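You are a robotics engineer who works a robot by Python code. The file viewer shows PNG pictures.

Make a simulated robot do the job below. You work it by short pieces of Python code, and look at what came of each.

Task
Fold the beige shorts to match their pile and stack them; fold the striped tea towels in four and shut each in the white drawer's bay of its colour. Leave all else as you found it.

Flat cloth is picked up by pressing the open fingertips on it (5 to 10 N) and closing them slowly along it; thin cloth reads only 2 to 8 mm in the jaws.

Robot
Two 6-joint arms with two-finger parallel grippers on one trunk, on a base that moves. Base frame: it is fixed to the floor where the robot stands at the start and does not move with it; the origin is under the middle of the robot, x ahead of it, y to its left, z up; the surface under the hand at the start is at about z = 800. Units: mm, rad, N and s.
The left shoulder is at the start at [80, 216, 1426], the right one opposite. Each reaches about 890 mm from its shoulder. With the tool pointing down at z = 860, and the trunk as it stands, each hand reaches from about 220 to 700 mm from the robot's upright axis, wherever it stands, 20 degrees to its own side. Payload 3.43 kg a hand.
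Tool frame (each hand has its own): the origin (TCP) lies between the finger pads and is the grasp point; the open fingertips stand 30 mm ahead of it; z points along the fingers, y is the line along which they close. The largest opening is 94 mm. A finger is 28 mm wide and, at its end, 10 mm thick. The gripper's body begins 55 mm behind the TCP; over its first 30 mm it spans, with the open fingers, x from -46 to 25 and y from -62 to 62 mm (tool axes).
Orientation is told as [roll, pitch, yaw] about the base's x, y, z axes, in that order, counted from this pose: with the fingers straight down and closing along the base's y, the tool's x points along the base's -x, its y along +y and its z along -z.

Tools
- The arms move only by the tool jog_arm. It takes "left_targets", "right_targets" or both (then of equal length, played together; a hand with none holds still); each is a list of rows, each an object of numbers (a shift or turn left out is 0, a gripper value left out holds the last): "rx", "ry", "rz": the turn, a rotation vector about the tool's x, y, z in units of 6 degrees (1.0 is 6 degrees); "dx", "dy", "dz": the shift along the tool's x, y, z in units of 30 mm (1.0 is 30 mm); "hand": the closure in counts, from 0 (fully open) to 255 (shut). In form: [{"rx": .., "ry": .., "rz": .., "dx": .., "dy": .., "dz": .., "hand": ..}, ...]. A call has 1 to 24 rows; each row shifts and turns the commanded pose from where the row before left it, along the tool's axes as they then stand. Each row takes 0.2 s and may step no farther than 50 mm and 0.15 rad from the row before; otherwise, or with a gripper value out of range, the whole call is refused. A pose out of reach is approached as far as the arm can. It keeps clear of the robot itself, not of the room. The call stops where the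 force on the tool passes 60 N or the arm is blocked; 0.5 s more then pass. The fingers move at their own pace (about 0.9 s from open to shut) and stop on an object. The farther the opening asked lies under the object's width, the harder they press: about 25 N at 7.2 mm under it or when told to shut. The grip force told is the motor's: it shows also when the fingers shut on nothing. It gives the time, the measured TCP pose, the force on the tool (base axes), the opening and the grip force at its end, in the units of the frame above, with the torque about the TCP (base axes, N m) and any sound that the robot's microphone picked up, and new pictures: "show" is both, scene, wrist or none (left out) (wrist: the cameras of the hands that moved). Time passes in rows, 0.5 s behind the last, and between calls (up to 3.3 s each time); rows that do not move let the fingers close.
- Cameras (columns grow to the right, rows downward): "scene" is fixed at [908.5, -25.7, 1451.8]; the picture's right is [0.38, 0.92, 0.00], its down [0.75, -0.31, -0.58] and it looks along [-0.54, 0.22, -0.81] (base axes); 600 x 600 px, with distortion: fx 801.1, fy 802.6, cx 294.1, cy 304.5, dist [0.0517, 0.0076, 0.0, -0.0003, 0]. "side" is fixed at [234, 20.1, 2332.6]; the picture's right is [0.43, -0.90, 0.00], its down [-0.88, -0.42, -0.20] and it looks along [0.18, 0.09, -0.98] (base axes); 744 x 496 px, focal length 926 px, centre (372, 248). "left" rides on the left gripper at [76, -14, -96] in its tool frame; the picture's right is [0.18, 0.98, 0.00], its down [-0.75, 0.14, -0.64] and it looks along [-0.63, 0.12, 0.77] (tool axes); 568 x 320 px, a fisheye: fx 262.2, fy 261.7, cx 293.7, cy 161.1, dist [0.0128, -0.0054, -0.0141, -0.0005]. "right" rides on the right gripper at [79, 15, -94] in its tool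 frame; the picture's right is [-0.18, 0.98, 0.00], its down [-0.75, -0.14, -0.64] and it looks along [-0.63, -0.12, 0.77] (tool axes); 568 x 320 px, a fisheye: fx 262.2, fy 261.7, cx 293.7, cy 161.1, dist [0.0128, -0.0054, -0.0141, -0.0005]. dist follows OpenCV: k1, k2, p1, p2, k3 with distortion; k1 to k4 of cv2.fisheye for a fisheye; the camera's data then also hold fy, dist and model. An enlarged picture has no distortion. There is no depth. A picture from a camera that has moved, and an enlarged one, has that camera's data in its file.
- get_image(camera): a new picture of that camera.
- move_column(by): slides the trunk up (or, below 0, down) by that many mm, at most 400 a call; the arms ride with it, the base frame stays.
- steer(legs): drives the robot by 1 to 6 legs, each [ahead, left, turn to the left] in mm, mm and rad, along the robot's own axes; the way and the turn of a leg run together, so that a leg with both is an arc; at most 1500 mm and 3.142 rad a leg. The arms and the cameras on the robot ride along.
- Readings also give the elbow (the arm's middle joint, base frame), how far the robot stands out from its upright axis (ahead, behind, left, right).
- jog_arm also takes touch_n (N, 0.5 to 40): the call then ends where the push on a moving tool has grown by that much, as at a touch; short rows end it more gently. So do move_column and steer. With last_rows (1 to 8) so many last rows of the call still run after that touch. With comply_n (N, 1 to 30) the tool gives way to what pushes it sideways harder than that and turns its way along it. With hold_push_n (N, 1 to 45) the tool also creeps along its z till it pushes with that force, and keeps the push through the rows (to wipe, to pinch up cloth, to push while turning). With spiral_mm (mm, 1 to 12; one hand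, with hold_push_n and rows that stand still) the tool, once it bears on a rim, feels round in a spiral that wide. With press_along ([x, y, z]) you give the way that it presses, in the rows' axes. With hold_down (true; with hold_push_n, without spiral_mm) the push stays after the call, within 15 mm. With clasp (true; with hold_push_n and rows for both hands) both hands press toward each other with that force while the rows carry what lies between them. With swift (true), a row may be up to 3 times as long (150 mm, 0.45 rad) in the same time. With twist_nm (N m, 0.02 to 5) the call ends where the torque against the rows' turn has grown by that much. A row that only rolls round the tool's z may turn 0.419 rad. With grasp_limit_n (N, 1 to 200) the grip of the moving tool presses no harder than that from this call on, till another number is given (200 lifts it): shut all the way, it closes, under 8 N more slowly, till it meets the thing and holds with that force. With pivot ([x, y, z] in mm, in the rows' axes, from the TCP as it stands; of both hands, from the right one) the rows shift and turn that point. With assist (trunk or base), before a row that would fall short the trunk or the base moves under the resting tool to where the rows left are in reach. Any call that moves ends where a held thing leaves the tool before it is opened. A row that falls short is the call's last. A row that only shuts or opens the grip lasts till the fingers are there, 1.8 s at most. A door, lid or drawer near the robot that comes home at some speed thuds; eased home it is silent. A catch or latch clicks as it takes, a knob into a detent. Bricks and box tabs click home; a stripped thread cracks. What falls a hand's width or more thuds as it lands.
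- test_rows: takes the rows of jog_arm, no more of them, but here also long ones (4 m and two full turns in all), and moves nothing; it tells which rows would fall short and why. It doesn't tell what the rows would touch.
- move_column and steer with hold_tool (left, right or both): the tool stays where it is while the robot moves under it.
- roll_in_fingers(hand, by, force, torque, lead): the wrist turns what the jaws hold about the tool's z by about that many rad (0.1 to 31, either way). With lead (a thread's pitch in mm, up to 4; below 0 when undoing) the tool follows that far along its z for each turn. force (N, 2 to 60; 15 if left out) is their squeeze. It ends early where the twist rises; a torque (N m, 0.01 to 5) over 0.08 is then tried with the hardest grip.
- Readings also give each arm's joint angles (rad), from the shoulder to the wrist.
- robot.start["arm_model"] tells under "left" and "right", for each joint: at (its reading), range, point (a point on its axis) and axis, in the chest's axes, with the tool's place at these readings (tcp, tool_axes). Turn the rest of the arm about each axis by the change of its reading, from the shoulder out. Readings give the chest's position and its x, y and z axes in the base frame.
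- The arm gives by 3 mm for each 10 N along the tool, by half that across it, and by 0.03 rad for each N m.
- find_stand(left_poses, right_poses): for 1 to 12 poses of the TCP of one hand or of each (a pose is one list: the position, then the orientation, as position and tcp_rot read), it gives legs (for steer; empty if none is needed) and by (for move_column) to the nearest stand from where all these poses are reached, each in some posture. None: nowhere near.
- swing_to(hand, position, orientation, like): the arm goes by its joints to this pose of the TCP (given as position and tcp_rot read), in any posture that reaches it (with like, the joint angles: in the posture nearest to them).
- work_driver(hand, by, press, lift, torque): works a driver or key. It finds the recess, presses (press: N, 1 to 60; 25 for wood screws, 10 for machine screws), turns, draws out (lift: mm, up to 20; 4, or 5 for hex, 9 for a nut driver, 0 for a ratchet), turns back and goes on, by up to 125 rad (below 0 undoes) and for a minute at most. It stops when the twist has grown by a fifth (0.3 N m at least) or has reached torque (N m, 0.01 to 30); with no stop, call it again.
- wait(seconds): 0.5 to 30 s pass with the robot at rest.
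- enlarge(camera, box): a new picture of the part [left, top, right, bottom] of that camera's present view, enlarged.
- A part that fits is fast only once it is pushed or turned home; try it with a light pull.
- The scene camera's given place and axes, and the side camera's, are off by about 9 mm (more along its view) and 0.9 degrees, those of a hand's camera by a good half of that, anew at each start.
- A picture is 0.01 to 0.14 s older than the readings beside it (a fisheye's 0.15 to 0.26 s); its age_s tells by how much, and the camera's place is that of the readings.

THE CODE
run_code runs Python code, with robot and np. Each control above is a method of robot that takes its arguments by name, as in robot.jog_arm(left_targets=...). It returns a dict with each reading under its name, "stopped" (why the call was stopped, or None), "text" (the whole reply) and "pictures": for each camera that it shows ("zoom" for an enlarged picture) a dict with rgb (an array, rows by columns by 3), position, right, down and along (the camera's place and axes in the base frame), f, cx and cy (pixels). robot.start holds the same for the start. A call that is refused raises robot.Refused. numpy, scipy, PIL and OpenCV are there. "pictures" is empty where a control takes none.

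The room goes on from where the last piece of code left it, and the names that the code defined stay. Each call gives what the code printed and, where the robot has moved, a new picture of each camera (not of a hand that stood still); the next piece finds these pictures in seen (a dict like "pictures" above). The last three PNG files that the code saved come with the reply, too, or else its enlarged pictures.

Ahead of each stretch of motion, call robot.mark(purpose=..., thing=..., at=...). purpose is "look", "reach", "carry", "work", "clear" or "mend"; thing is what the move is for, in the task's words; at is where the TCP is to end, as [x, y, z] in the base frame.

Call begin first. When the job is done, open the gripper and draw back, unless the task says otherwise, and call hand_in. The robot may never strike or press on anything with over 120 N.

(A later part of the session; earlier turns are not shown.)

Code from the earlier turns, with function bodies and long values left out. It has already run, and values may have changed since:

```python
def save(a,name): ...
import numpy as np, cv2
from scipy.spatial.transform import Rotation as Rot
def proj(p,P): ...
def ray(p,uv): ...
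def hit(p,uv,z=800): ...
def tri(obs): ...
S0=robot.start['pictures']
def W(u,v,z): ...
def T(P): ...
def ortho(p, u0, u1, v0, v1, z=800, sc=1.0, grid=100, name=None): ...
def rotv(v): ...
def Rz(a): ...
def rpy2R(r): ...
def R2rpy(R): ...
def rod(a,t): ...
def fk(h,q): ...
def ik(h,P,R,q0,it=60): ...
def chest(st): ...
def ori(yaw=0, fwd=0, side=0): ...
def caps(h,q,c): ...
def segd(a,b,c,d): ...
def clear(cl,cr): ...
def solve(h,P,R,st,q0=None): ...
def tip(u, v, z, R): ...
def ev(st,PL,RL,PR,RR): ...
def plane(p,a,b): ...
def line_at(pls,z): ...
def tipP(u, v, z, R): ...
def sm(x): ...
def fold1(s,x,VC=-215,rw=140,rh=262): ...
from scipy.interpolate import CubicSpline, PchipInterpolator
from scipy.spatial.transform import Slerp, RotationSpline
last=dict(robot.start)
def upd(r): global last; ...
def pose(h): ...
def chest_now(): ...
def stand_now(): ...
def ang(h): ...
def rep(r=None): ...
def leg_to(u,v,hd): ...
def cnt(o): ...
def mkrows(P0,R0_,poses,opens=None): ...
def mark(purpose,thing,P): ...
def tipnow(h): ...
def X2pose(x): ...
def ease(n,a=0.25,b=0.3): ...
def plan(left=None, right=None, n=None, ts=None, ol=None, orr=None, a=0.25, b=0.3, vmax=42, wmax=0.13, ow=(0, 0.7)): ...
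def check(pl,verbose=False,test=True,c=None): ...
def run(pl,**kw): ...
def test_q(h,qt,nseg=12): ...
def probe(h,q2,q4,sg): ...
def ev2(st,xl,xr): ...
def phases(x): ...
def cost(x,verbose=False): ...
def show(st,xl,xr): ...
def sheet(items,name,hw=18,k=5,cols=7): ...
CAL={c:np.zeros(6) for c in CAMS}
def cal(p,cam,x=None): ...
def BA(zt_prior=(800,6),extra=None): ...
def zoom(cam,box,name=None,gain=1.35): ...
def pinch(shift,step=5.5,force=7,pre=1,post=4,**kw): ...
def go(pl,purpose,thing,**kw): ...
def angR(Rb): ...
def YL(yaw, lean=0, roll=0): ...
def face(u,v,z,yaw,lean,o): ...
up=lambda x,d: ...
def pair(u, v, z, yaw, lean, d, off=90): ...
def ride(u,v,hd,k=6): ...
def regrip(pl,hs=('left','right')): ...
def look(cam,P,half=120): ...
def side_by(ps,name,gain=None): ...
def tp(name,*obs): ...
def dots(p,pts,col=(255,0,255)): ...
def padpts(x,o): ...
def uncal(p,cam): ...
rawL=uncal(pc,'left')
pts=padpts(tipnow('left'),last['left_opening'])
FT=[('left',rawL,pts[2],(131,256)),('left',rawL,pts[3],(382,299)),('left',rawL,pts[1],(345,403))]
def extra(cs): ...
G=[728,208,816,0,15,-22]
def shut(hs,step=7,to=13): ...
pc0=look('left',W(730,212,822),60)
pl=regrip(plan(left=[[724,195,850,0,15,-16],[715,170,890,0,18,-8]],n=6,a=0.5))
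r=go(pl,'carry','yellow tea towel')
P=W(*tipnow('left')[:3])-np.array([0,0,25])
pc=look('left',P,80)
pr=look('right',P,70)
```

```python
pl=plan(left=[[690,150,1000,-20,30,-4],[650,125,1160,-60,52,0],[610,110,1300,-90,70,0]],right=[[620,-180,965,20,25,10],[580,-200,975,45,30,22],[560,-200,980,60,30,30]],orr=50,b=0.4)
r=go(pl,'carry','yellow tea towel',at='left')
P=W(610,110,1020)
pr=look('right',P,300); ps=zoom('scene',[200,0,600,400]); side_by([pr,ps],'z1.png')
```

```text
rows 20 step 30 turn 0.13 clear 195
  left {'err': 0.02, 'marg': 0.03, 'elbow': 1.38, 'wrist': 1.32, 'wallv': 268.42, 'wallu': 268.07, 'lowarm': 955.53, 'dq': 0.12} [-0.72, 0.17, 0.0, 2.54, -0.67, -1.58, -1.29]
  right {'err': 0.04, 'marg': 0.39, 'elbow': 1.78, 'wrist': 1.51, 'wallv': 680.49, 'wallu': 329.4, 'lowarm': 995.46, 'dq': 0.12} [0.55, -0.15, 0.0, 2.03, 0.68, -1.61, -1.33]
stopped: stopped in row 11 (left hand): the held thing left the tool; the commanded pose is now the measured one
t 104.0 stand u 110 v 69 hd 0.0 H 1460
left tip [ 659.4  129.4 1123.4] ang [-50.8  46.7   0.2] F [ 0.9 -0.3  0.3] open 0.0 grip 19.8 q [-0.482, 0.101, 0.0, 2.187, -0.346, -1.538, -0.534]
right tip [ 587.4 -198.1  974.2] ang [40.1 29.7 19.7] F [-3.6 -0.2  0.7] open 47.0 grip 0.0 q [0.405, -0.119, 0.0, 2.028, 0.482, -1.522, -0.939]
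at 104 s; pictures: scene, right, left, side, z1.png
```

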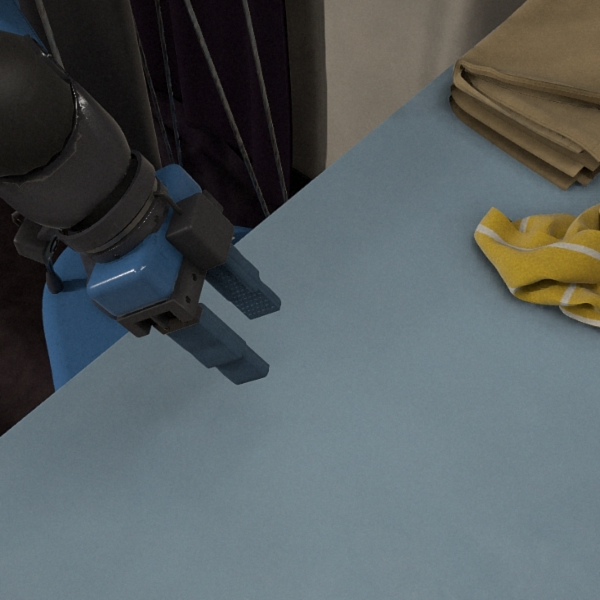

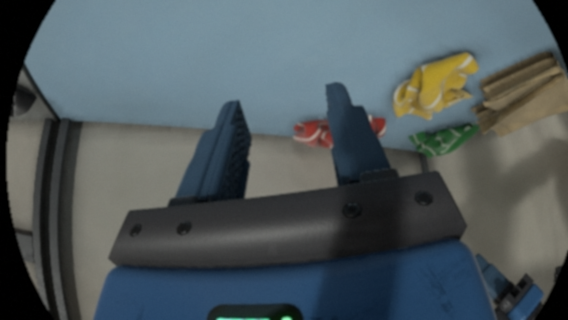

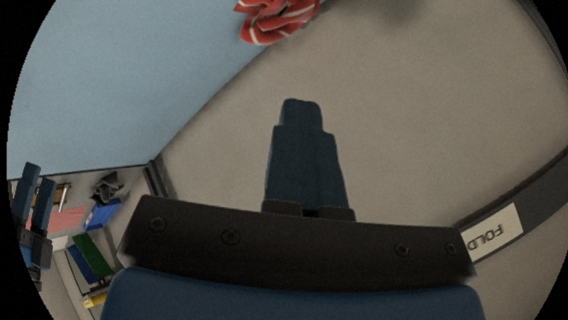

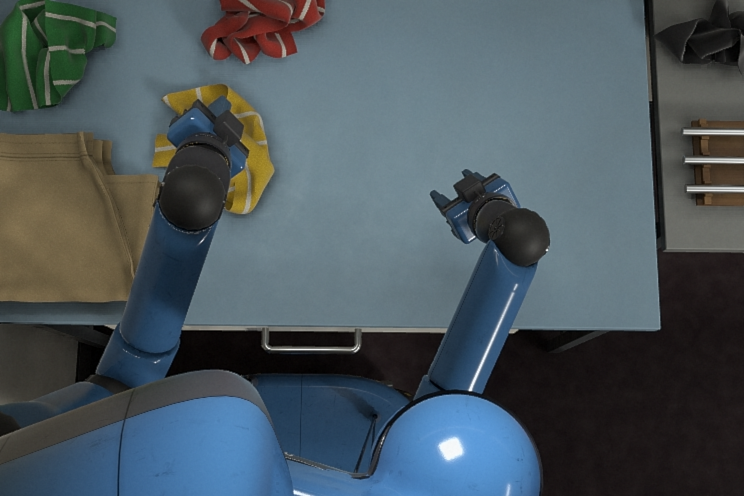

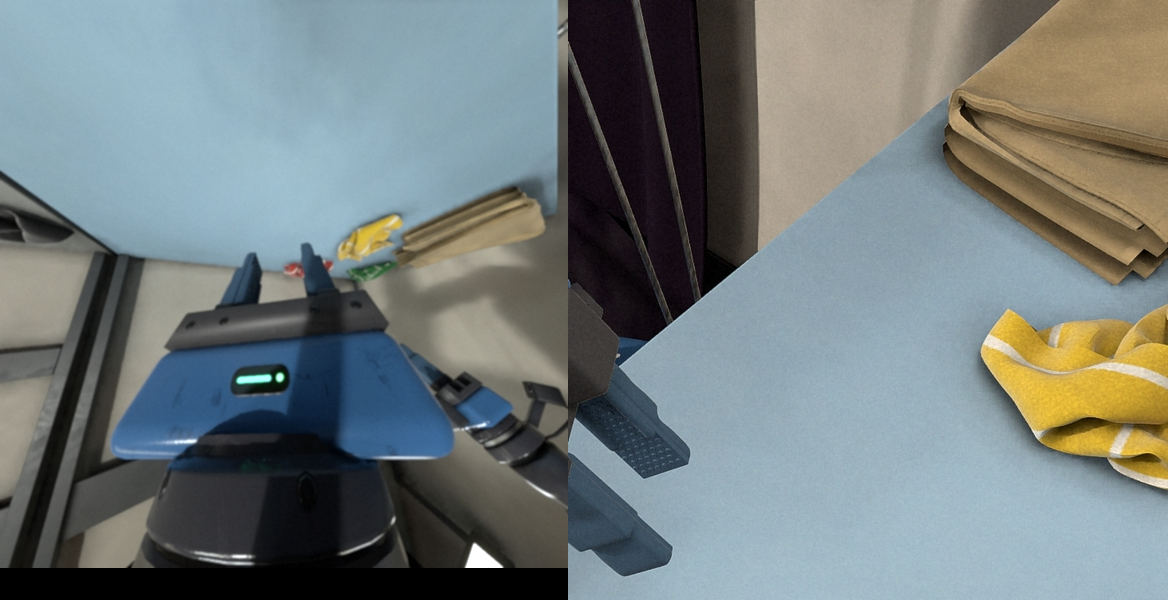

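```python
zy=zoom('side',[130,70,310,230]); ps=zoom('scene',[450,180,600,340]); pr=look('right',W(690,180,820),130)
side_by([zy],'z1.png'); side_by([ps,pr],'z2.png')
pc=zoom('left',[330,0,568,60]); side_by([pc],'z3.png');
```

```text
at 104 s; pictures: z1.png, z2.png, z3.png
```

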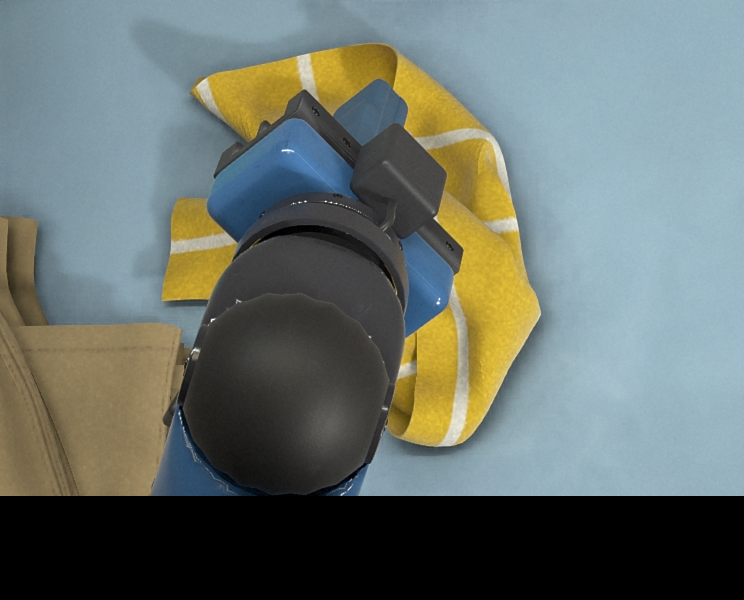

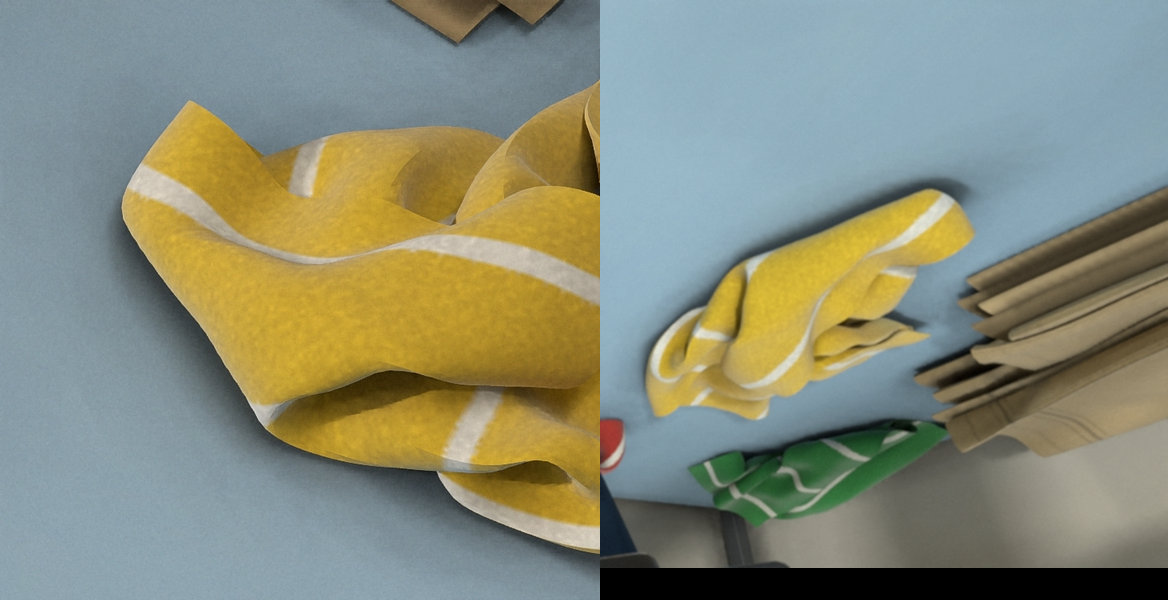

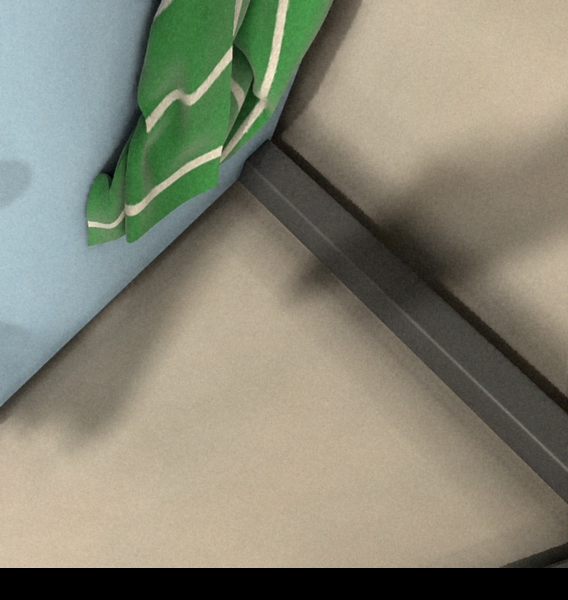

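```python
pl=plan(left=[[650,220,1020,-25,25,-5],[640,285,935,0,10,-12]],ol=50); r=go(pl,'mend','yellow tea towel')
zy=zoom('side',[130,70,310,230]); pc=look('left',W(690,200,820),150); pr=look('right',W(690,220,820),100)
side_by([zy],'z1.png'); side_by([pc,pr],'z2.png');
```

```text
rows 12 step 26 turn 0.12 clear 246
  left {'err': 0.05, 'marg': 0.31, 'elbow': 1.68, 'wrist': 1.55, 'wallv': 223.37, 'wallu': 328.7, 'lowarm': 993.14, 'dq': 0.08} [0.12, 0.17, 0.0, 1.68, 0.23, -1.69, -0.05]
stopped: None
t 107.2 stand u 110 v 69 hd 0.0 H 1460
left tip [640.6 284.9 935. ] ang [  0.  10. -12.] F [-0.5  1.1  1. ] open 50.9 grip 0.0 q [0.117, 0.168, 0.0, 1.684, 0.227, -1.695, -0.052]
right tip [ 587.9 -198.2  973.8] ang [39.9 29.6 19.5] F [-1.7  0.   1.1] open 47.0 grip 0.1 q [0.403, -0.117, 0.0, 2.028, 0.48, -1.522, -0.937]
at 107 s; pictures: scene, left, side, z1.png, z2.png
```

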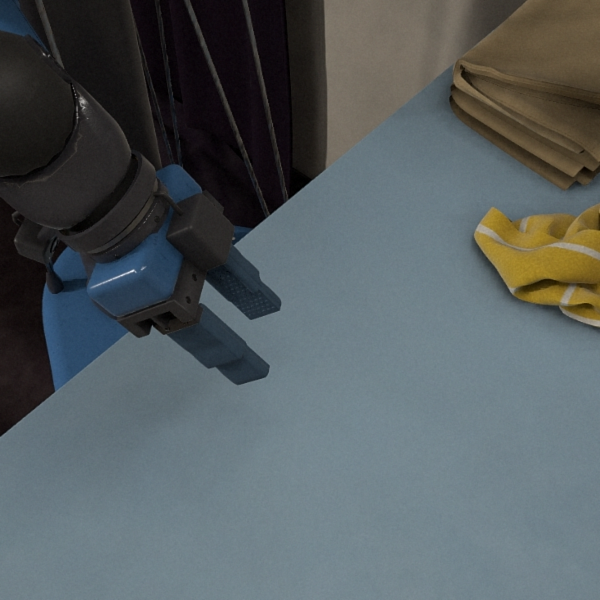

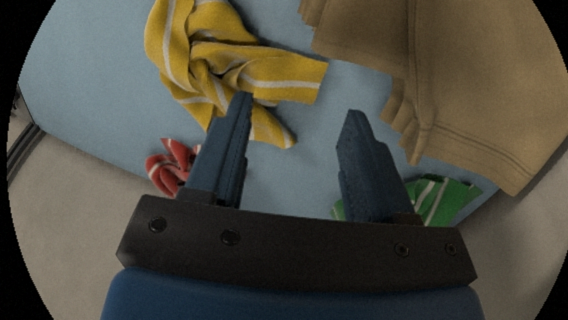

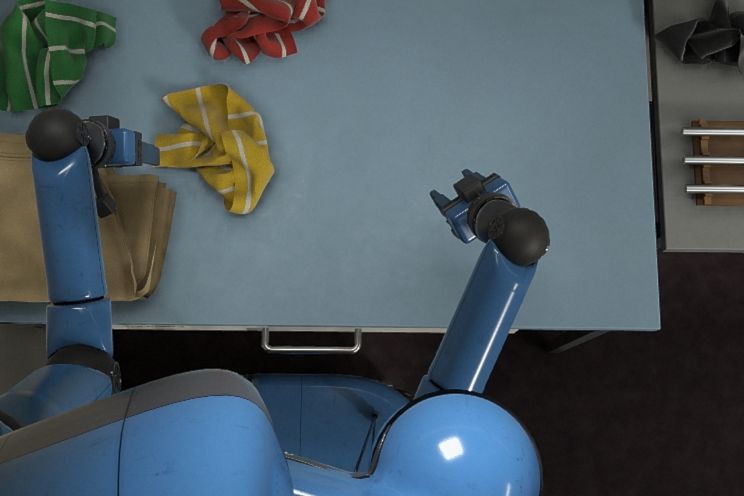

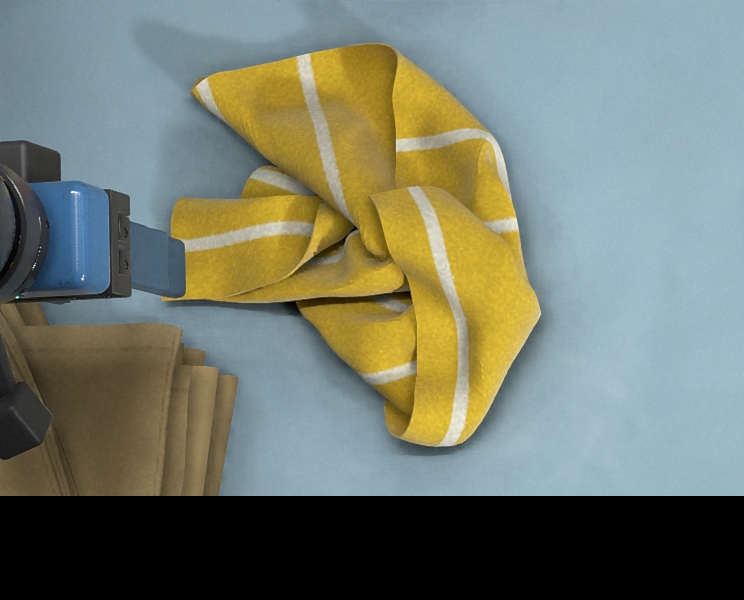

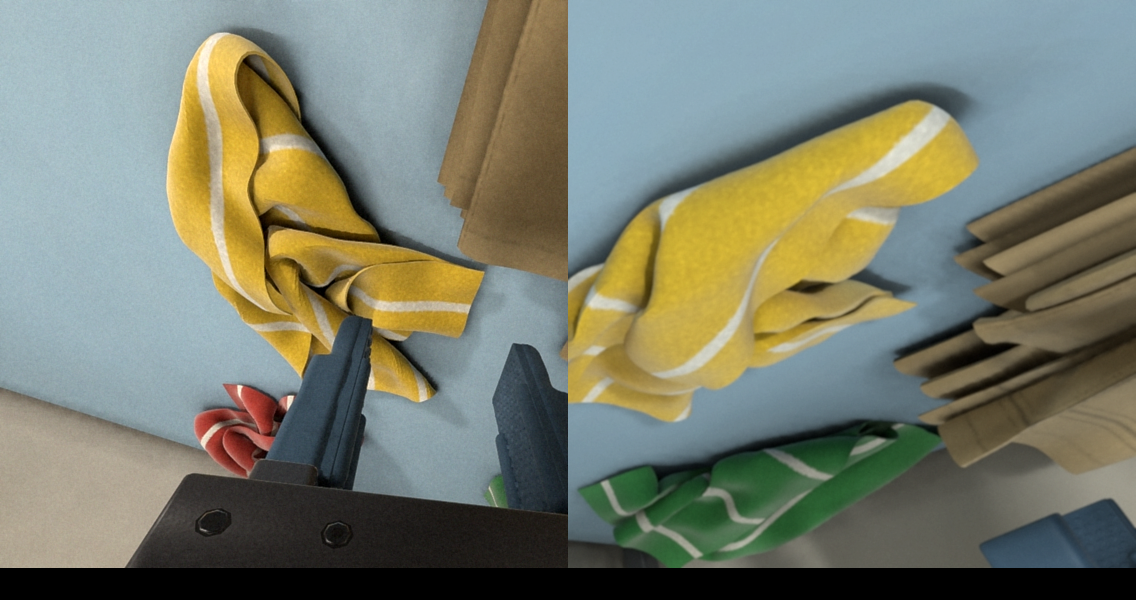

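```python
tp('Y2',(zy,(162,300)),(pc,(484,271)),(pr,(917-568,305)))
tp('tab fold end',(zy,(176,200)),(pc,(462,336)))
tp('stripe at edge',(pc,(470,306)),(zy,(170,246)))
tp('far corner?',(zy,(192,93)),(pc,(438,392)),(pr,(688-568,418)))
pc1=look('left',W(665,265,820),50); pr1=look('right',W(665,265,820),40); side_by([pc1,pr1],'z2.png');
```

```text
Y2 [665.2 291.1 806. ] [2.6, 1.0, 3.5]
tab fold end [722.1 289.2 800. ] [0.4, 0.4]
stripe at edge [693.9 289.3 803.2] [0.7, 0.7]
far corner? [782.7 281.3 812.7] [3.0, 4.9, 7.4]
at 107 s; pictures: z2.png
```

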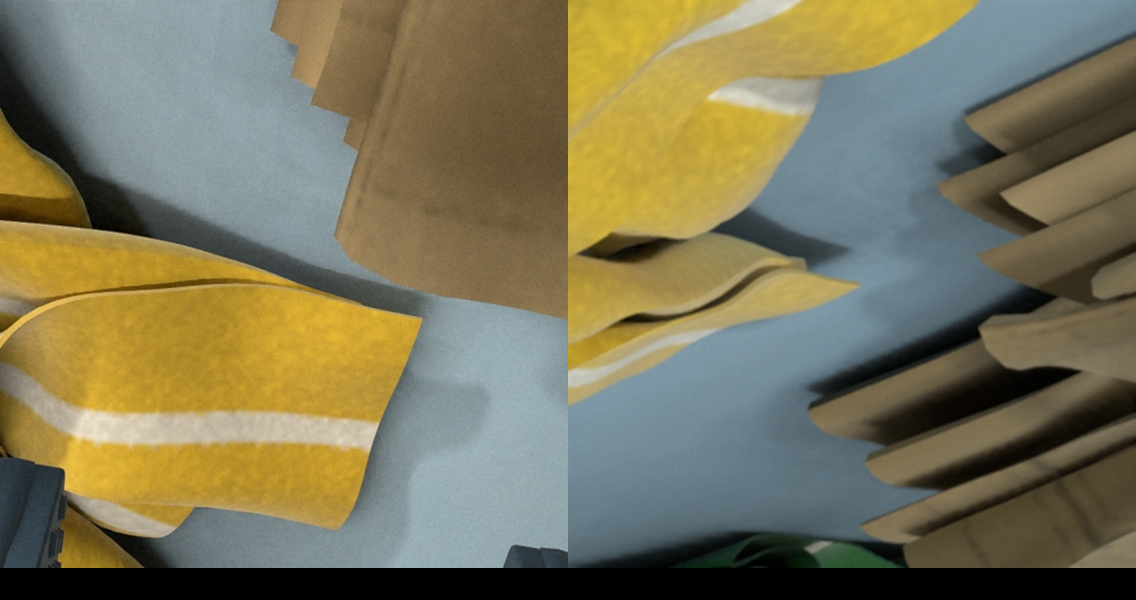

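```python
tp('Y3',(pc1,(360,302)),(pr1,(805-568,260)))
tp('Y2',(pc1,(422,318)),(pr1,(860-568,285)),(zy,(162,300)))
print(T(hit(pc1,(360,302),805)),T(hit(pc1,(422,318),810)),T(hit(pc1,(345,527),805)))
G=[690,286,803,-90,0,0]
pl=plan(left=[[675,288,880,-55,4,-4],[690,286,832,-90,0,0]],ol=44); r=go(pl,'mend','yellow tea towel')
pc=look('left',W(690,280,805),60); side_by([dots(pc,padpts(G,44))],'z1.png');
```

```text
Y3 [670.3 277.6 799.5] [1.9, 1.9]
Y2 [665.4 291.4 805.6] [0.7, 3.2, 2.5]
[665.5 278.2 805. ] [662.4 291.5 810. ] [720.3 288.6 805. ]
rows 16 step 10 turn 0.13 clear 327
  left {'err': 0.02, 'marg': 0.31, 'elbow': 0.97, 'wrist': 1.42, 'wallv': 212.86, 'wallu': 240.02, 'lowarm': 900.01, 'dq': 0.12} [0.0, 0.45, 0.0, 0.97, 0.0, -1.42, -1.57]
stopped: None
t 110.7 stand u 110 v 69 hd 0.0 H 1460
left tip [689.9 286.2 831.9] ang [-90.1  -0.2  -0.2] F [-0.8  2.  -0.2] open 45.1 grip 0.0 q [0.003, 0.452, 0.0, 0.97, 0.003, -1.426, -1.576]
right tip [ 588.  -198.1  973.8] ang [39.9 29.6 19.5] F [-1.7  0.   1.2] open 47.0 grip 0.0 q [0.403, -0.117, 0.0, 2.028, 0.48, -1.522, -0.937]
at 111 s; pictures: scene, left, side, z1.png
```

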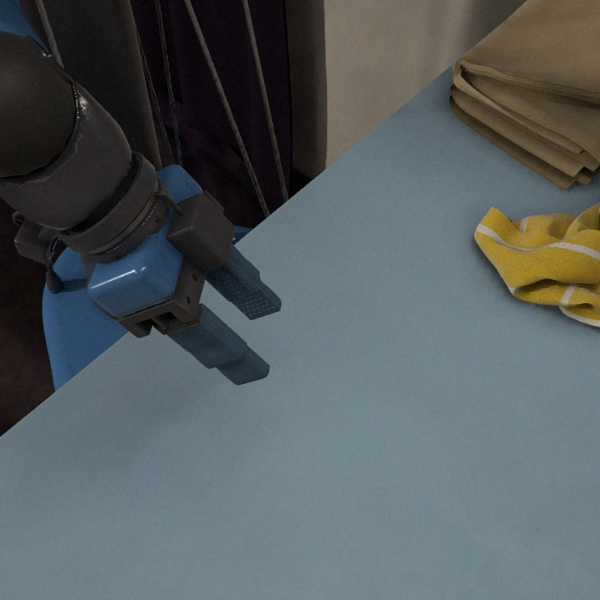

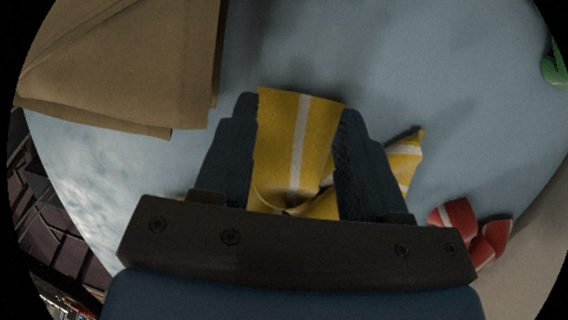

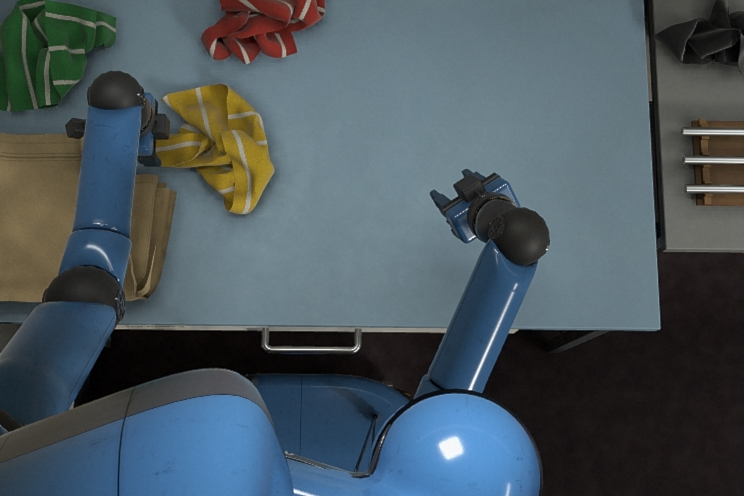

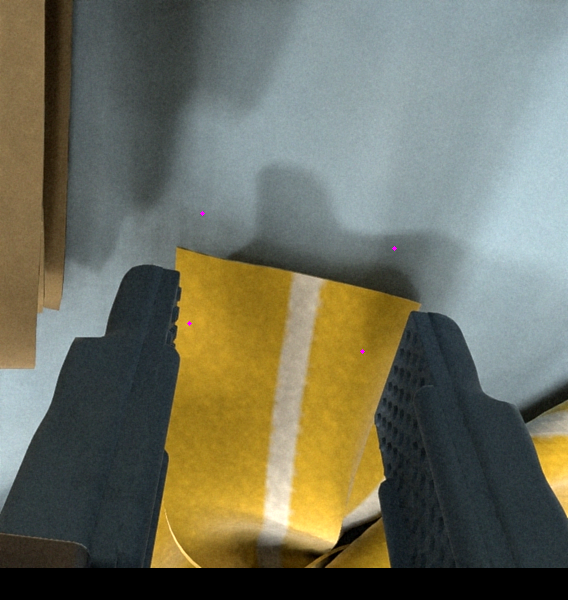

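```python
pl=plan(left=[[692,288.5,808,-90,0,0]],n=3); r=go(pl,'mend','yellow tea towel')
r=pinch({'left':[0,0]},force=7,pre=2,post=1); rep(r)
r=upd(robot.jog_arm(left_targets=[{'hand':255}],grasp_limit_n=30)); rep(r)
pc=look('left',W(690,285,812),50); side_by([pc],'z1.png');
```

```text
rows 3 step 10 turn 0.00 clear 327
  left {'err': 0.0, 'marg': 0.61, 'elbow': 0.82, 'wrist': 1.32, 'wallv': 210.5, 'wallu': 238.0, 'lowarm': 876.0, 'dq': 0.06} [0.01, 0.49, 0.0, 0.82, -0.0, -1.32, -1.58]
stopped: None
t 111.6 stand u 108 v 68 hd 0.0 H 1460
left tip [692.4 287.7 812.7] ang [-89.9  -0.    0.3] F [-0.3 -0.5 10.6] open 45.1 grip 0.0 q [0.005, 0.494, 0.0, 0.836, -0.005, -1.332, -1.574]
right tip [ 586.7 -199.1  974.2] ang [40.  29.7 19.6] F [-2.6 -0.1  1. ] open 47.0 grip 0.0 q [0.403, -0.119, 0.0, 2.026, 0.48, -1.52, -0.937]
stopped: None
t 116.4 stand u 109 v 69 hd 0.0 H 1460
left tip [692.7 288.6 803.1] ang [-90.2   0.4   0.1] F [-0.9  1.5  6.3] open 4.6 grip 25.1 q [0.007, 0.499, 0.0, 0.796, -0.002, -1.29, -1.58]
right tip [ 587.5 -198.3  974. ] ang [39.9 29.6 19.5] F [-3.1 -0.3  1.7] open 47.0 grip 0.2 q [0.403, -0.117, 0.0, 2.028, 0.48, -1.522, -0.937]
stopped: None
t 116.7 stand u 109 v 69 hd 0.0 H 1460
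left tip [692.8 288.6 803.1] ang [-90.2   0.4   0.1] F [-0.9  1.5  6.7] open 4.6 grip 24.7 q [0.007, 0.499, 0.0, 0.796, -0.002, -1.29, -1.58]
right tip [ 587.5 -198.3  974. ] ang [39.9 29.6 19.5] F [-3.1 -0.3  1.7] open 47.0 grip 0.0 q [0.403, -0.117, 0.0, 2.028, 0.48, -1.522, -0.937]
at 117 s; pictures: scene, left, side, z1.png
```

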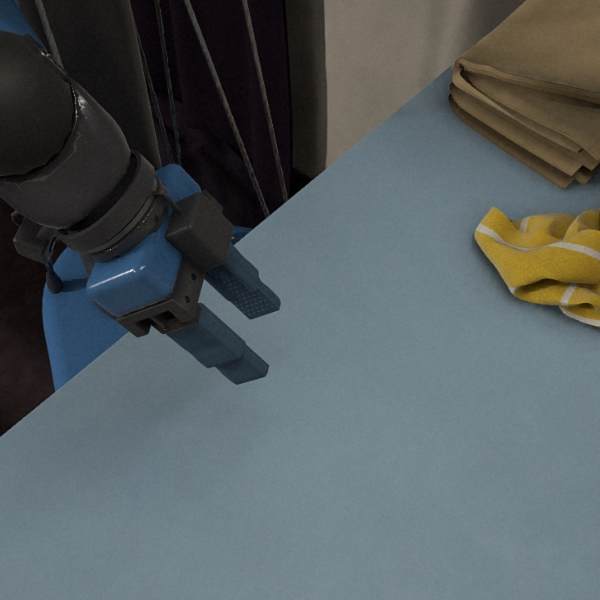

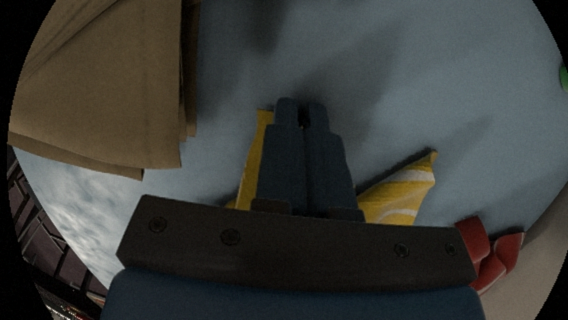

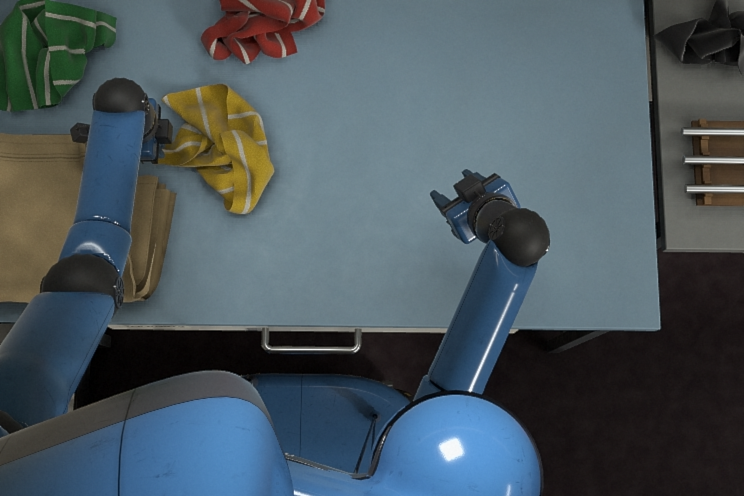

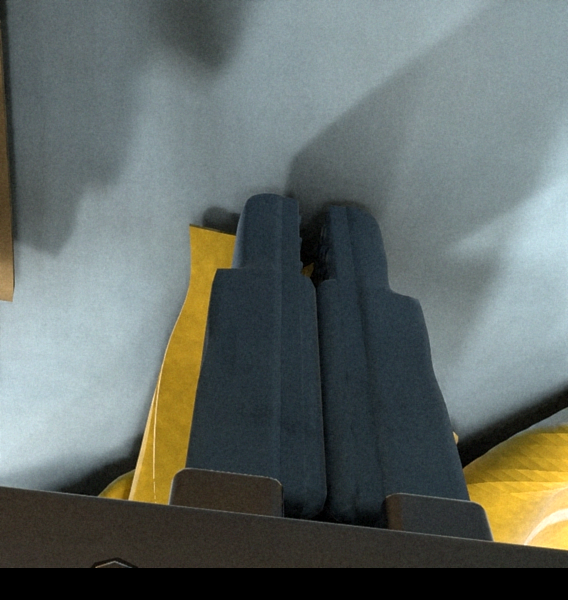

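```python
pl=plan(left=[[692,280,835,-90,2,0],[688,255,885,-90,8,0]],n=6,a=0.5); r=go(pl,'carry','yellow tea towel')
P=W(*tipnow('left')[:3])-np.array([0,0,20])
pc=look('left',P,70); pr=look('right',P,70); side_by([pc,pr],'z1.png'); zoom('side',[130,70,310,230],'z2.png',1.5);
```

```text
rows 6 step 21 turn 0.04 clear 326
  left {'err': 0.01, 'marg': 0.49, 'elbow': 0.83, 'wrist': 1.31, 'wallv': 211.64, 'wallu': 238.34, 'lowarm': 876.03, 'dq': 0.12} [-0.06, 0.32, 0.0, 1.34, -0.01, -1.52, -1.51]
stopped: None
t 118.5 stand u 111 v 69 hd 0.0 H 1460
left tip [686.9 254.7 881.1] ang [-89.8   7.7   0. ] F [-1.1  2.5 -1.6] open 4.6 grip 24.6 q [-0.065, 0.312, 0.0, 1.337, -0.009, -1.515, -1.504]
right tip [ 588.3 -198.   973.8] ang [39.9 29.6 19.5] F [-4.2 -0.1  1.6] open 47.0 grip 0.0 q [0.403, -0.117, 0.0, 2.028, 0.48, -1.522, -0.937]
at 119 s; pictures: scene, left, side, z1.png, z2.png
```

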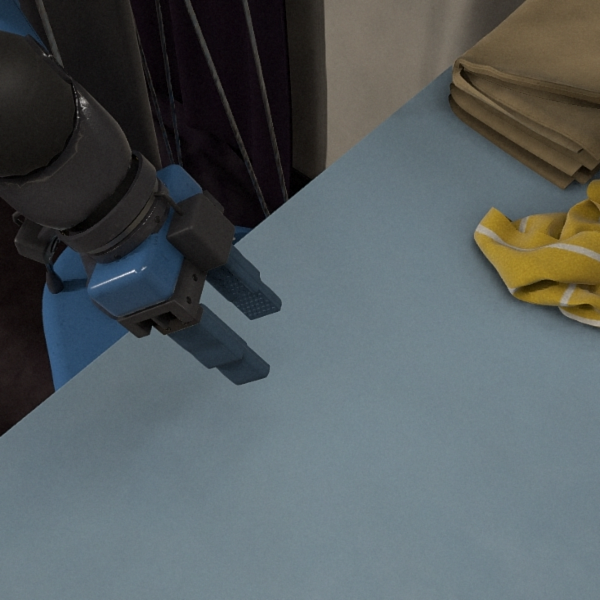

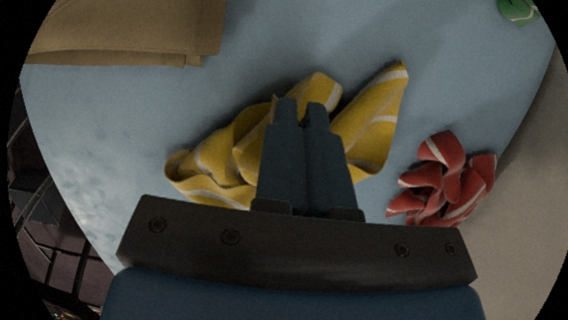

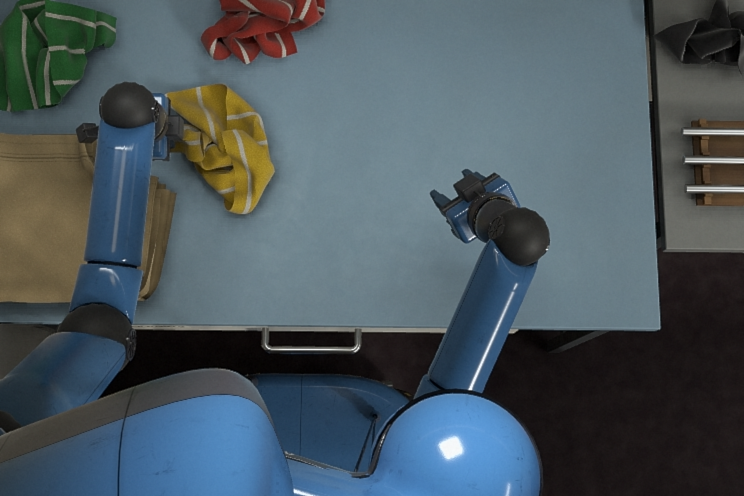

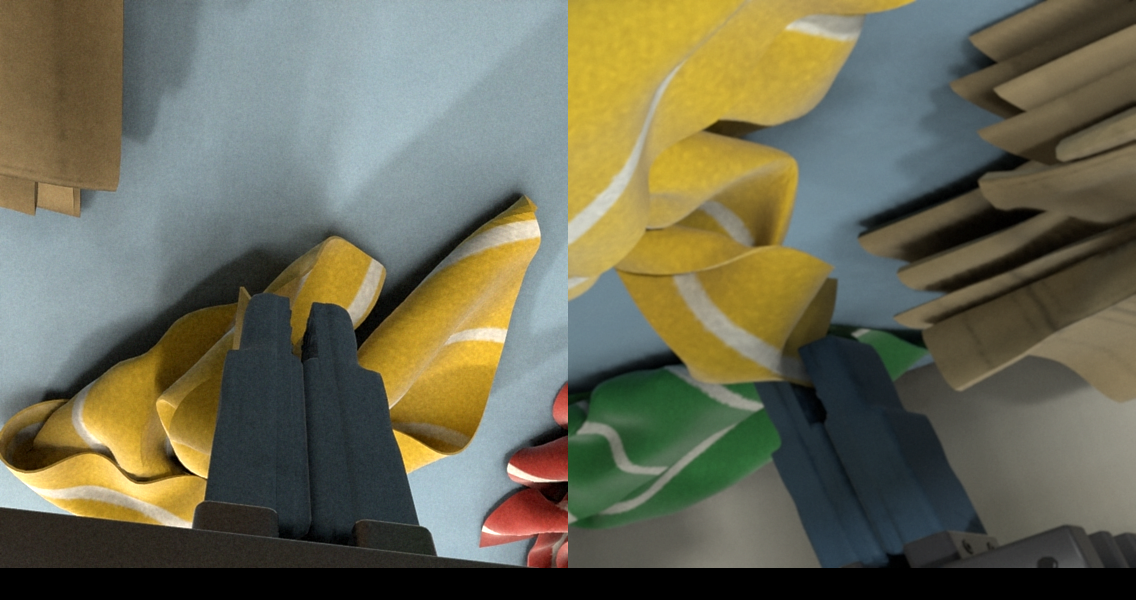

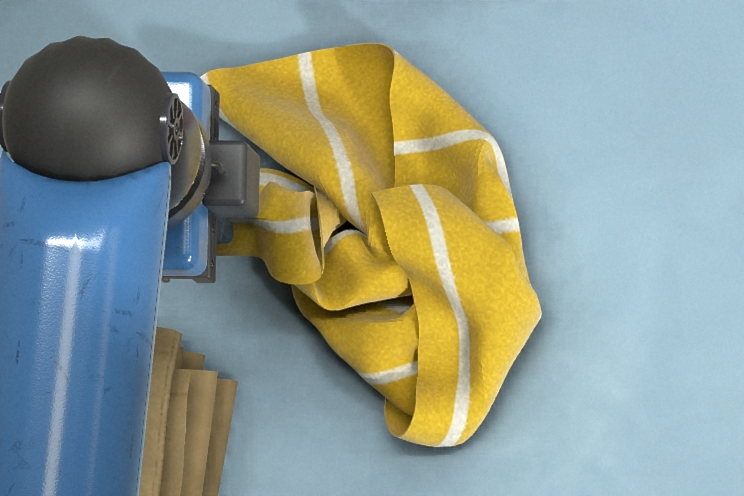

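```python
pl=plan(left=[[680,190,1000,-90,26,0],[655,140,1150,-90,48,0],[625,110,1280,-90,66,0]],n=20,b=0.4)
r=go(pl,'carry','yellow tea towel',at='left')
P=W(625,110,1020)
pr=look('right',P,200); ps=zoom('scene',[260,0,600,340]); side_by([pr,ps],'z1.png');
```

```text
rows 20 step 28 turn 0.07 clear 242
  left {'err': 0.04, 'marg': 0.08, 'elbow': 1.35, 'wrist': 1.52, 'wallv': 246.79, 'wallu': 259.05, 'lowarm': 946.68, 'dq': 0.1} [-0.67, 0.18, 0.0, 2.48, -0.61, -1.6, -1.28]
stopped: None
t 122.9 stand u 110 v 69 hd 0.0 H 1460
left tip [ 624.6  109.7 1279.9] ang [-89.6  66.    0.3] F [-1.7  0.4 -0.9] open 4.3 grip 24.9 q [-0.674, 0.183, 0.0, 2.482, -0.609, -1.604, -1.278]
right tip [ 588.1 -198.1  973.7] ang [39.9 29.6 19.5] F [-4.3 -0.1  1.7] open 47.0 grip 0.0 q [0.403, -0.117, 0.0, 2.028, 0.48, -1.522, -0.937]
at 123 s; pictures: scene, left, side, z1.png
```

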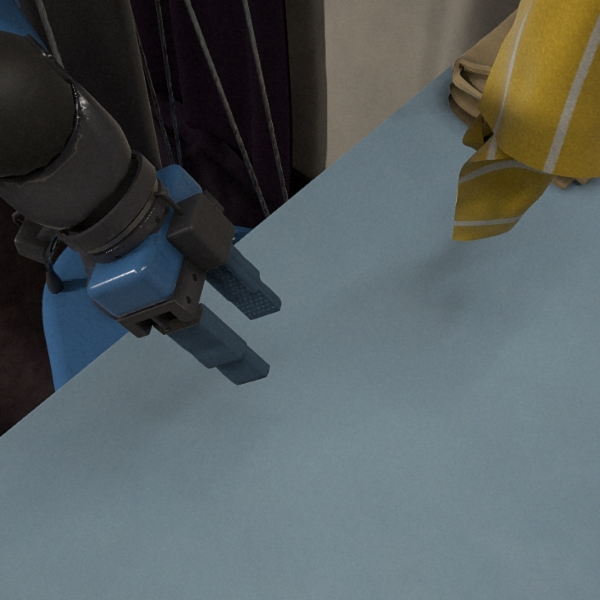

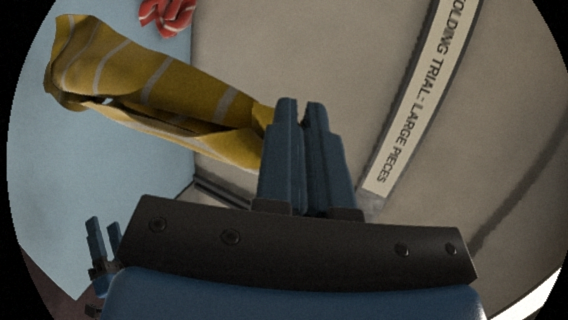

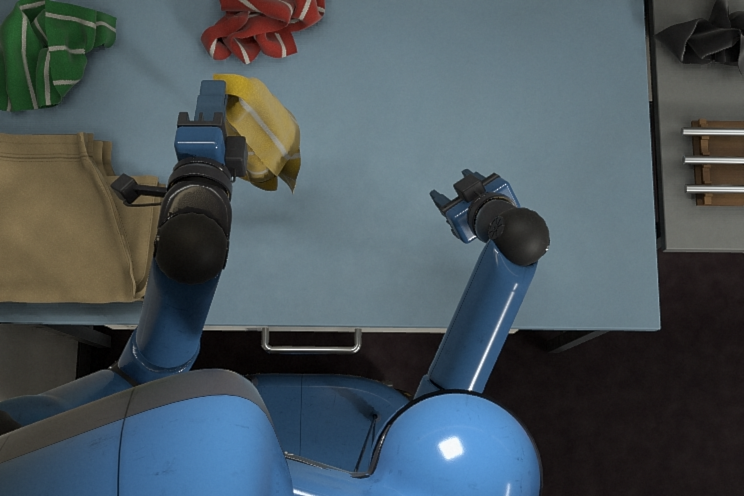

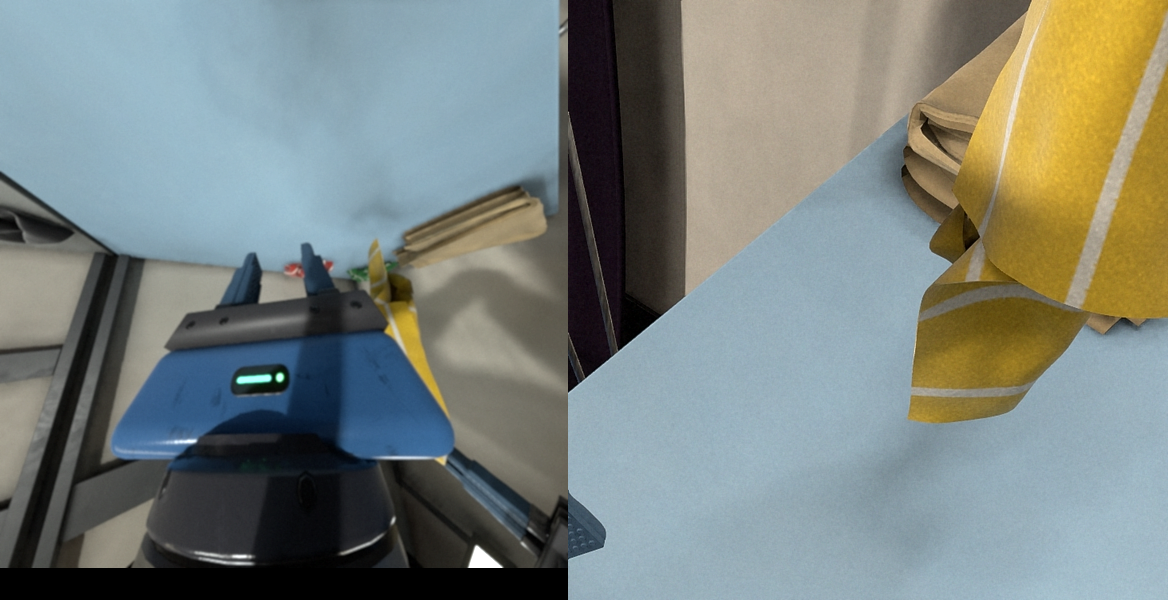

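```python
pc=zoom('left',[30,0,290,200]); zs=zoom('side',[190,60,330,210]); ps=zoom('scene',[400,0,600,260])
pr=zoom('right',[400,60,568,320])
side_by([pc,pr],'z1.png',2.2); side_by([zs,ps],'z2.png',1.9);
```

```text
at 125 s; pictures: z1.png, z2.png
```

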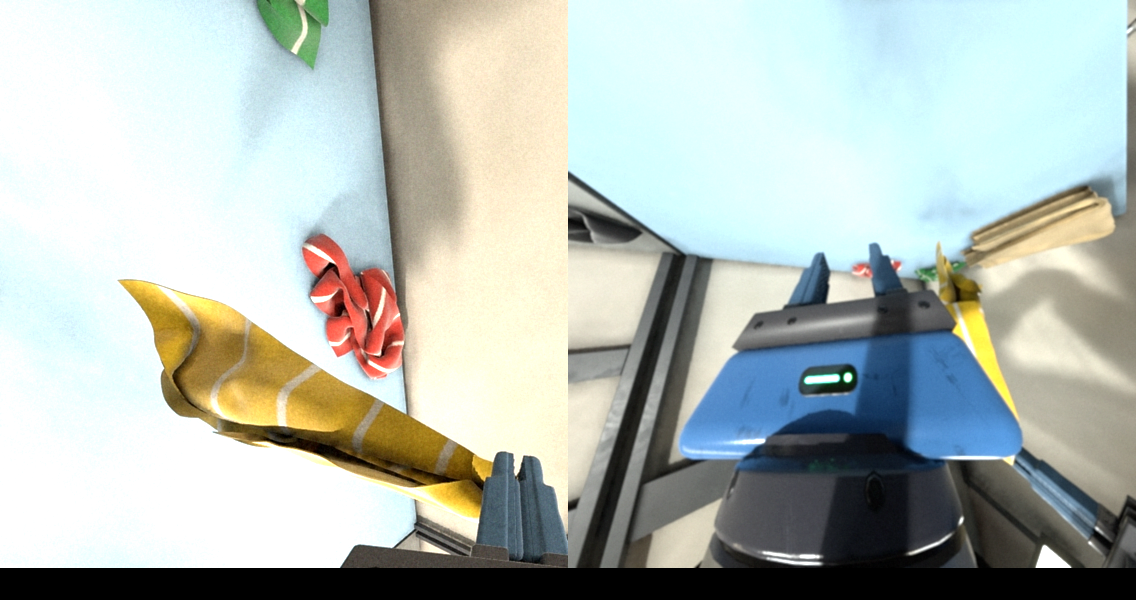

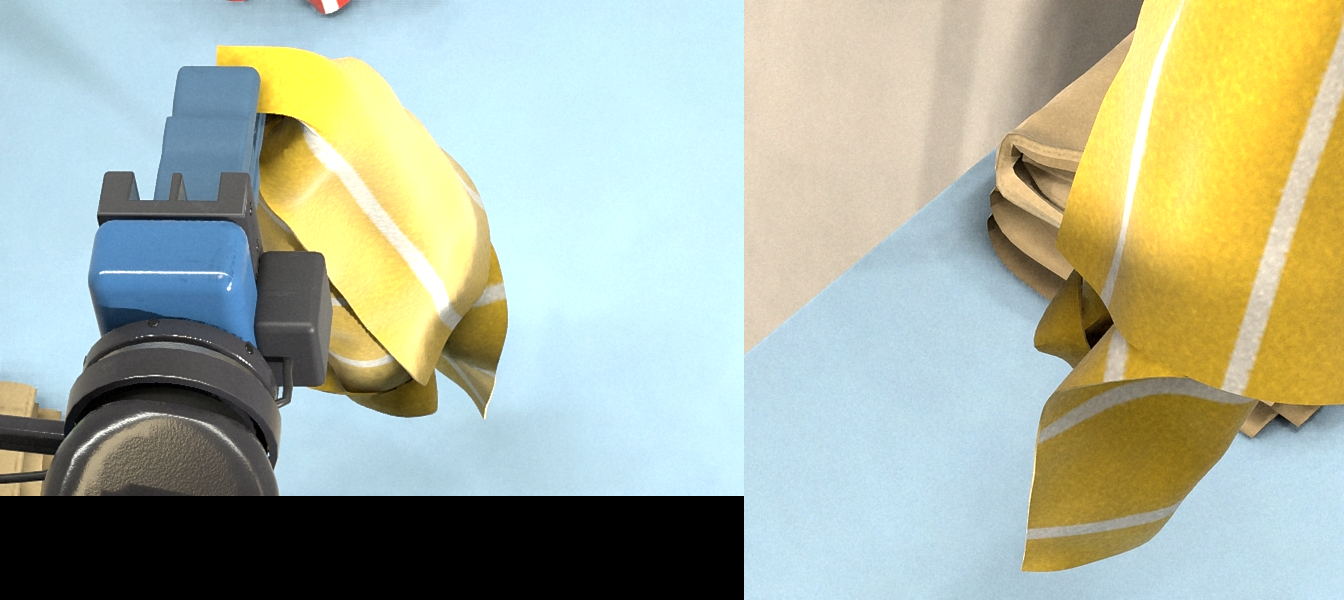

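```python
B=tp('B',(zs,(425,385)),(ps,(1057-744,243)),(pc,(213,432)))
B=tp('B2',(zs,(425,385)),(ps,(1057-744,243)))
C=tp('C',(zs,(485,418)),(ps,(1023-744,571)),(pr,(940-568,240)))
A=tp('A',(pc,(118,280)),(pr,(980-568,293)))
tp('B stripe',(zs,(450,320)),(ps,(1111-744,292)))
print(tipnow('left'))
```

```text
B [ 588.1   59.7 1022. ] [1.4, 0.6, 1.1]
B2 [ 587.7   59.1 1022.6] [0.9, 0.9]
C [613.1  44.3 879. ] [1.7, 0.5, 1.3]
A [605.2 149.5 995.7] [8.6, 8.6]
B stripe [ 616.5   48.5 1024.8] [0.5, 0.5]
[ 624.6  109.7 1279.9  -89.6   66.     0.3]
at 125 s; pictures: none, as the robot has not moved
```

```python
def planR(h,wps,n=None,o=None,a=0.25,b=0.3,vmax=42,wmax=0.13,ow=(0,0.7),other=None):
    # waypoints as (tip u,v,z, R in base axes); rotations are splined as rotations
    spec={h:(wps,o)}
    if other: spec[other[0]]=(other[1],other[2])
    fs={}; Ls={}
    for hh,(ws,_) in spec.items():
        P,R=pose(hh); X=np.array([P+30*R[:,2]]+[W(*w[:3]) for w in ws]); Rs=Rot.from_matrix([R]+[w[3] for w in ws])
        Ls[hh]=np.maximum(np.linalg.norm(np.diff(X,axis=0),axis=1),(Rs[:-1].inv()*Rs[1:]).magnitude()*315)+1e-3; fs[hh]=(X,Rs)
    same=len(set(len(v) for v in Ls.values()))==1
    for hh in spec:
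        L=np.max(list(Ls.values()),axis=0) if same else Ls[hh]; t=np.r_[0,np.cumsum(L)]/L.sum()
        fs[hh]=(PchipInterpolator(t,fs[hh][0],axis=0),RotationSpline(t,fs[hh][1]))
    for m in ([n] if n else range(2,49)):
        s=ease(m,a,b); out={}
        for hh,(f,g) in fs.items():
            Rm=g(s).as_matrix(); out[hh]=[(f(x)-30*R[:,2],R) for x,R in zip(s,Rm)]
        mx=mw=0
        for hh in out:
            ps=[pose(hh)]+out[hh]
            mx=max(mx,max(np.linalg.norm(q[0]-p[0]) for p,q in zip(ps,ps[1:]))); mw=max(mw,max(Rot.from_matrix(p[1].T@q[1]).magnitude() for p,q in zip(ps,ps[1:])))
        if mx<=vmax and mw<=wmax: break
    pl=dict(poses=out,n=m,mx=mx,mw=mw,rows={})
    for hh,(ws,oo) in spec.items():
        ops=None
        if oo is not None:
            o0=last[hh+'_opening']; tt=np.clip((np.arange(1,m+1)/m-ow[0])/(ow[1]-ow[0]),0,1); ops=[None if t_<=0 else o0+(oo-o0)*t_ for t_ in tt]
        pl['rows'][hh]=mkrows(*pose(hh),out[hh],ops)
    return pl
def HO(head,lean,spin=0):
    # fingers lean from straight down toward the heading (table axes, degrees); spin about the fingers
    return Rz(np.radians(head))@ori(spin,lean,0)
Rg=HO(-5,82)
pl=planR('right',[(550,-90,1005,HO(15,58)),(530,62,1040,Rg)],o=50); check(pl,False);
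```

```text
rows 11 step 37 turn 0.12 clear 44
  right {'err': 0.04, 'marg': 0.35, 'elbow': 1.88, 'wrist': 0.57, 'wallv': 458.91, 'wallu': 399.73, 'lowarm': 952.57, 'dq': 0.76} [-1.13, -0.28, 0.0, 1.88, -1.41, -1.22, 1.49]
  test: right hand would fall short: row 10, 11 (row 10: the arm would meet the robot's body; short by 5.0 mm and 0.017 rad; no clear posture reaches the last pose from here; it does with the base 0.0 mm ahead and 100.0 to the left; it does with the tool turned by [-0.087, 0.244, 0.0] rad about the base axes; with assist the robot looks for a place from which the rows are in reach)
at 125 s; pictures: scene, side
```

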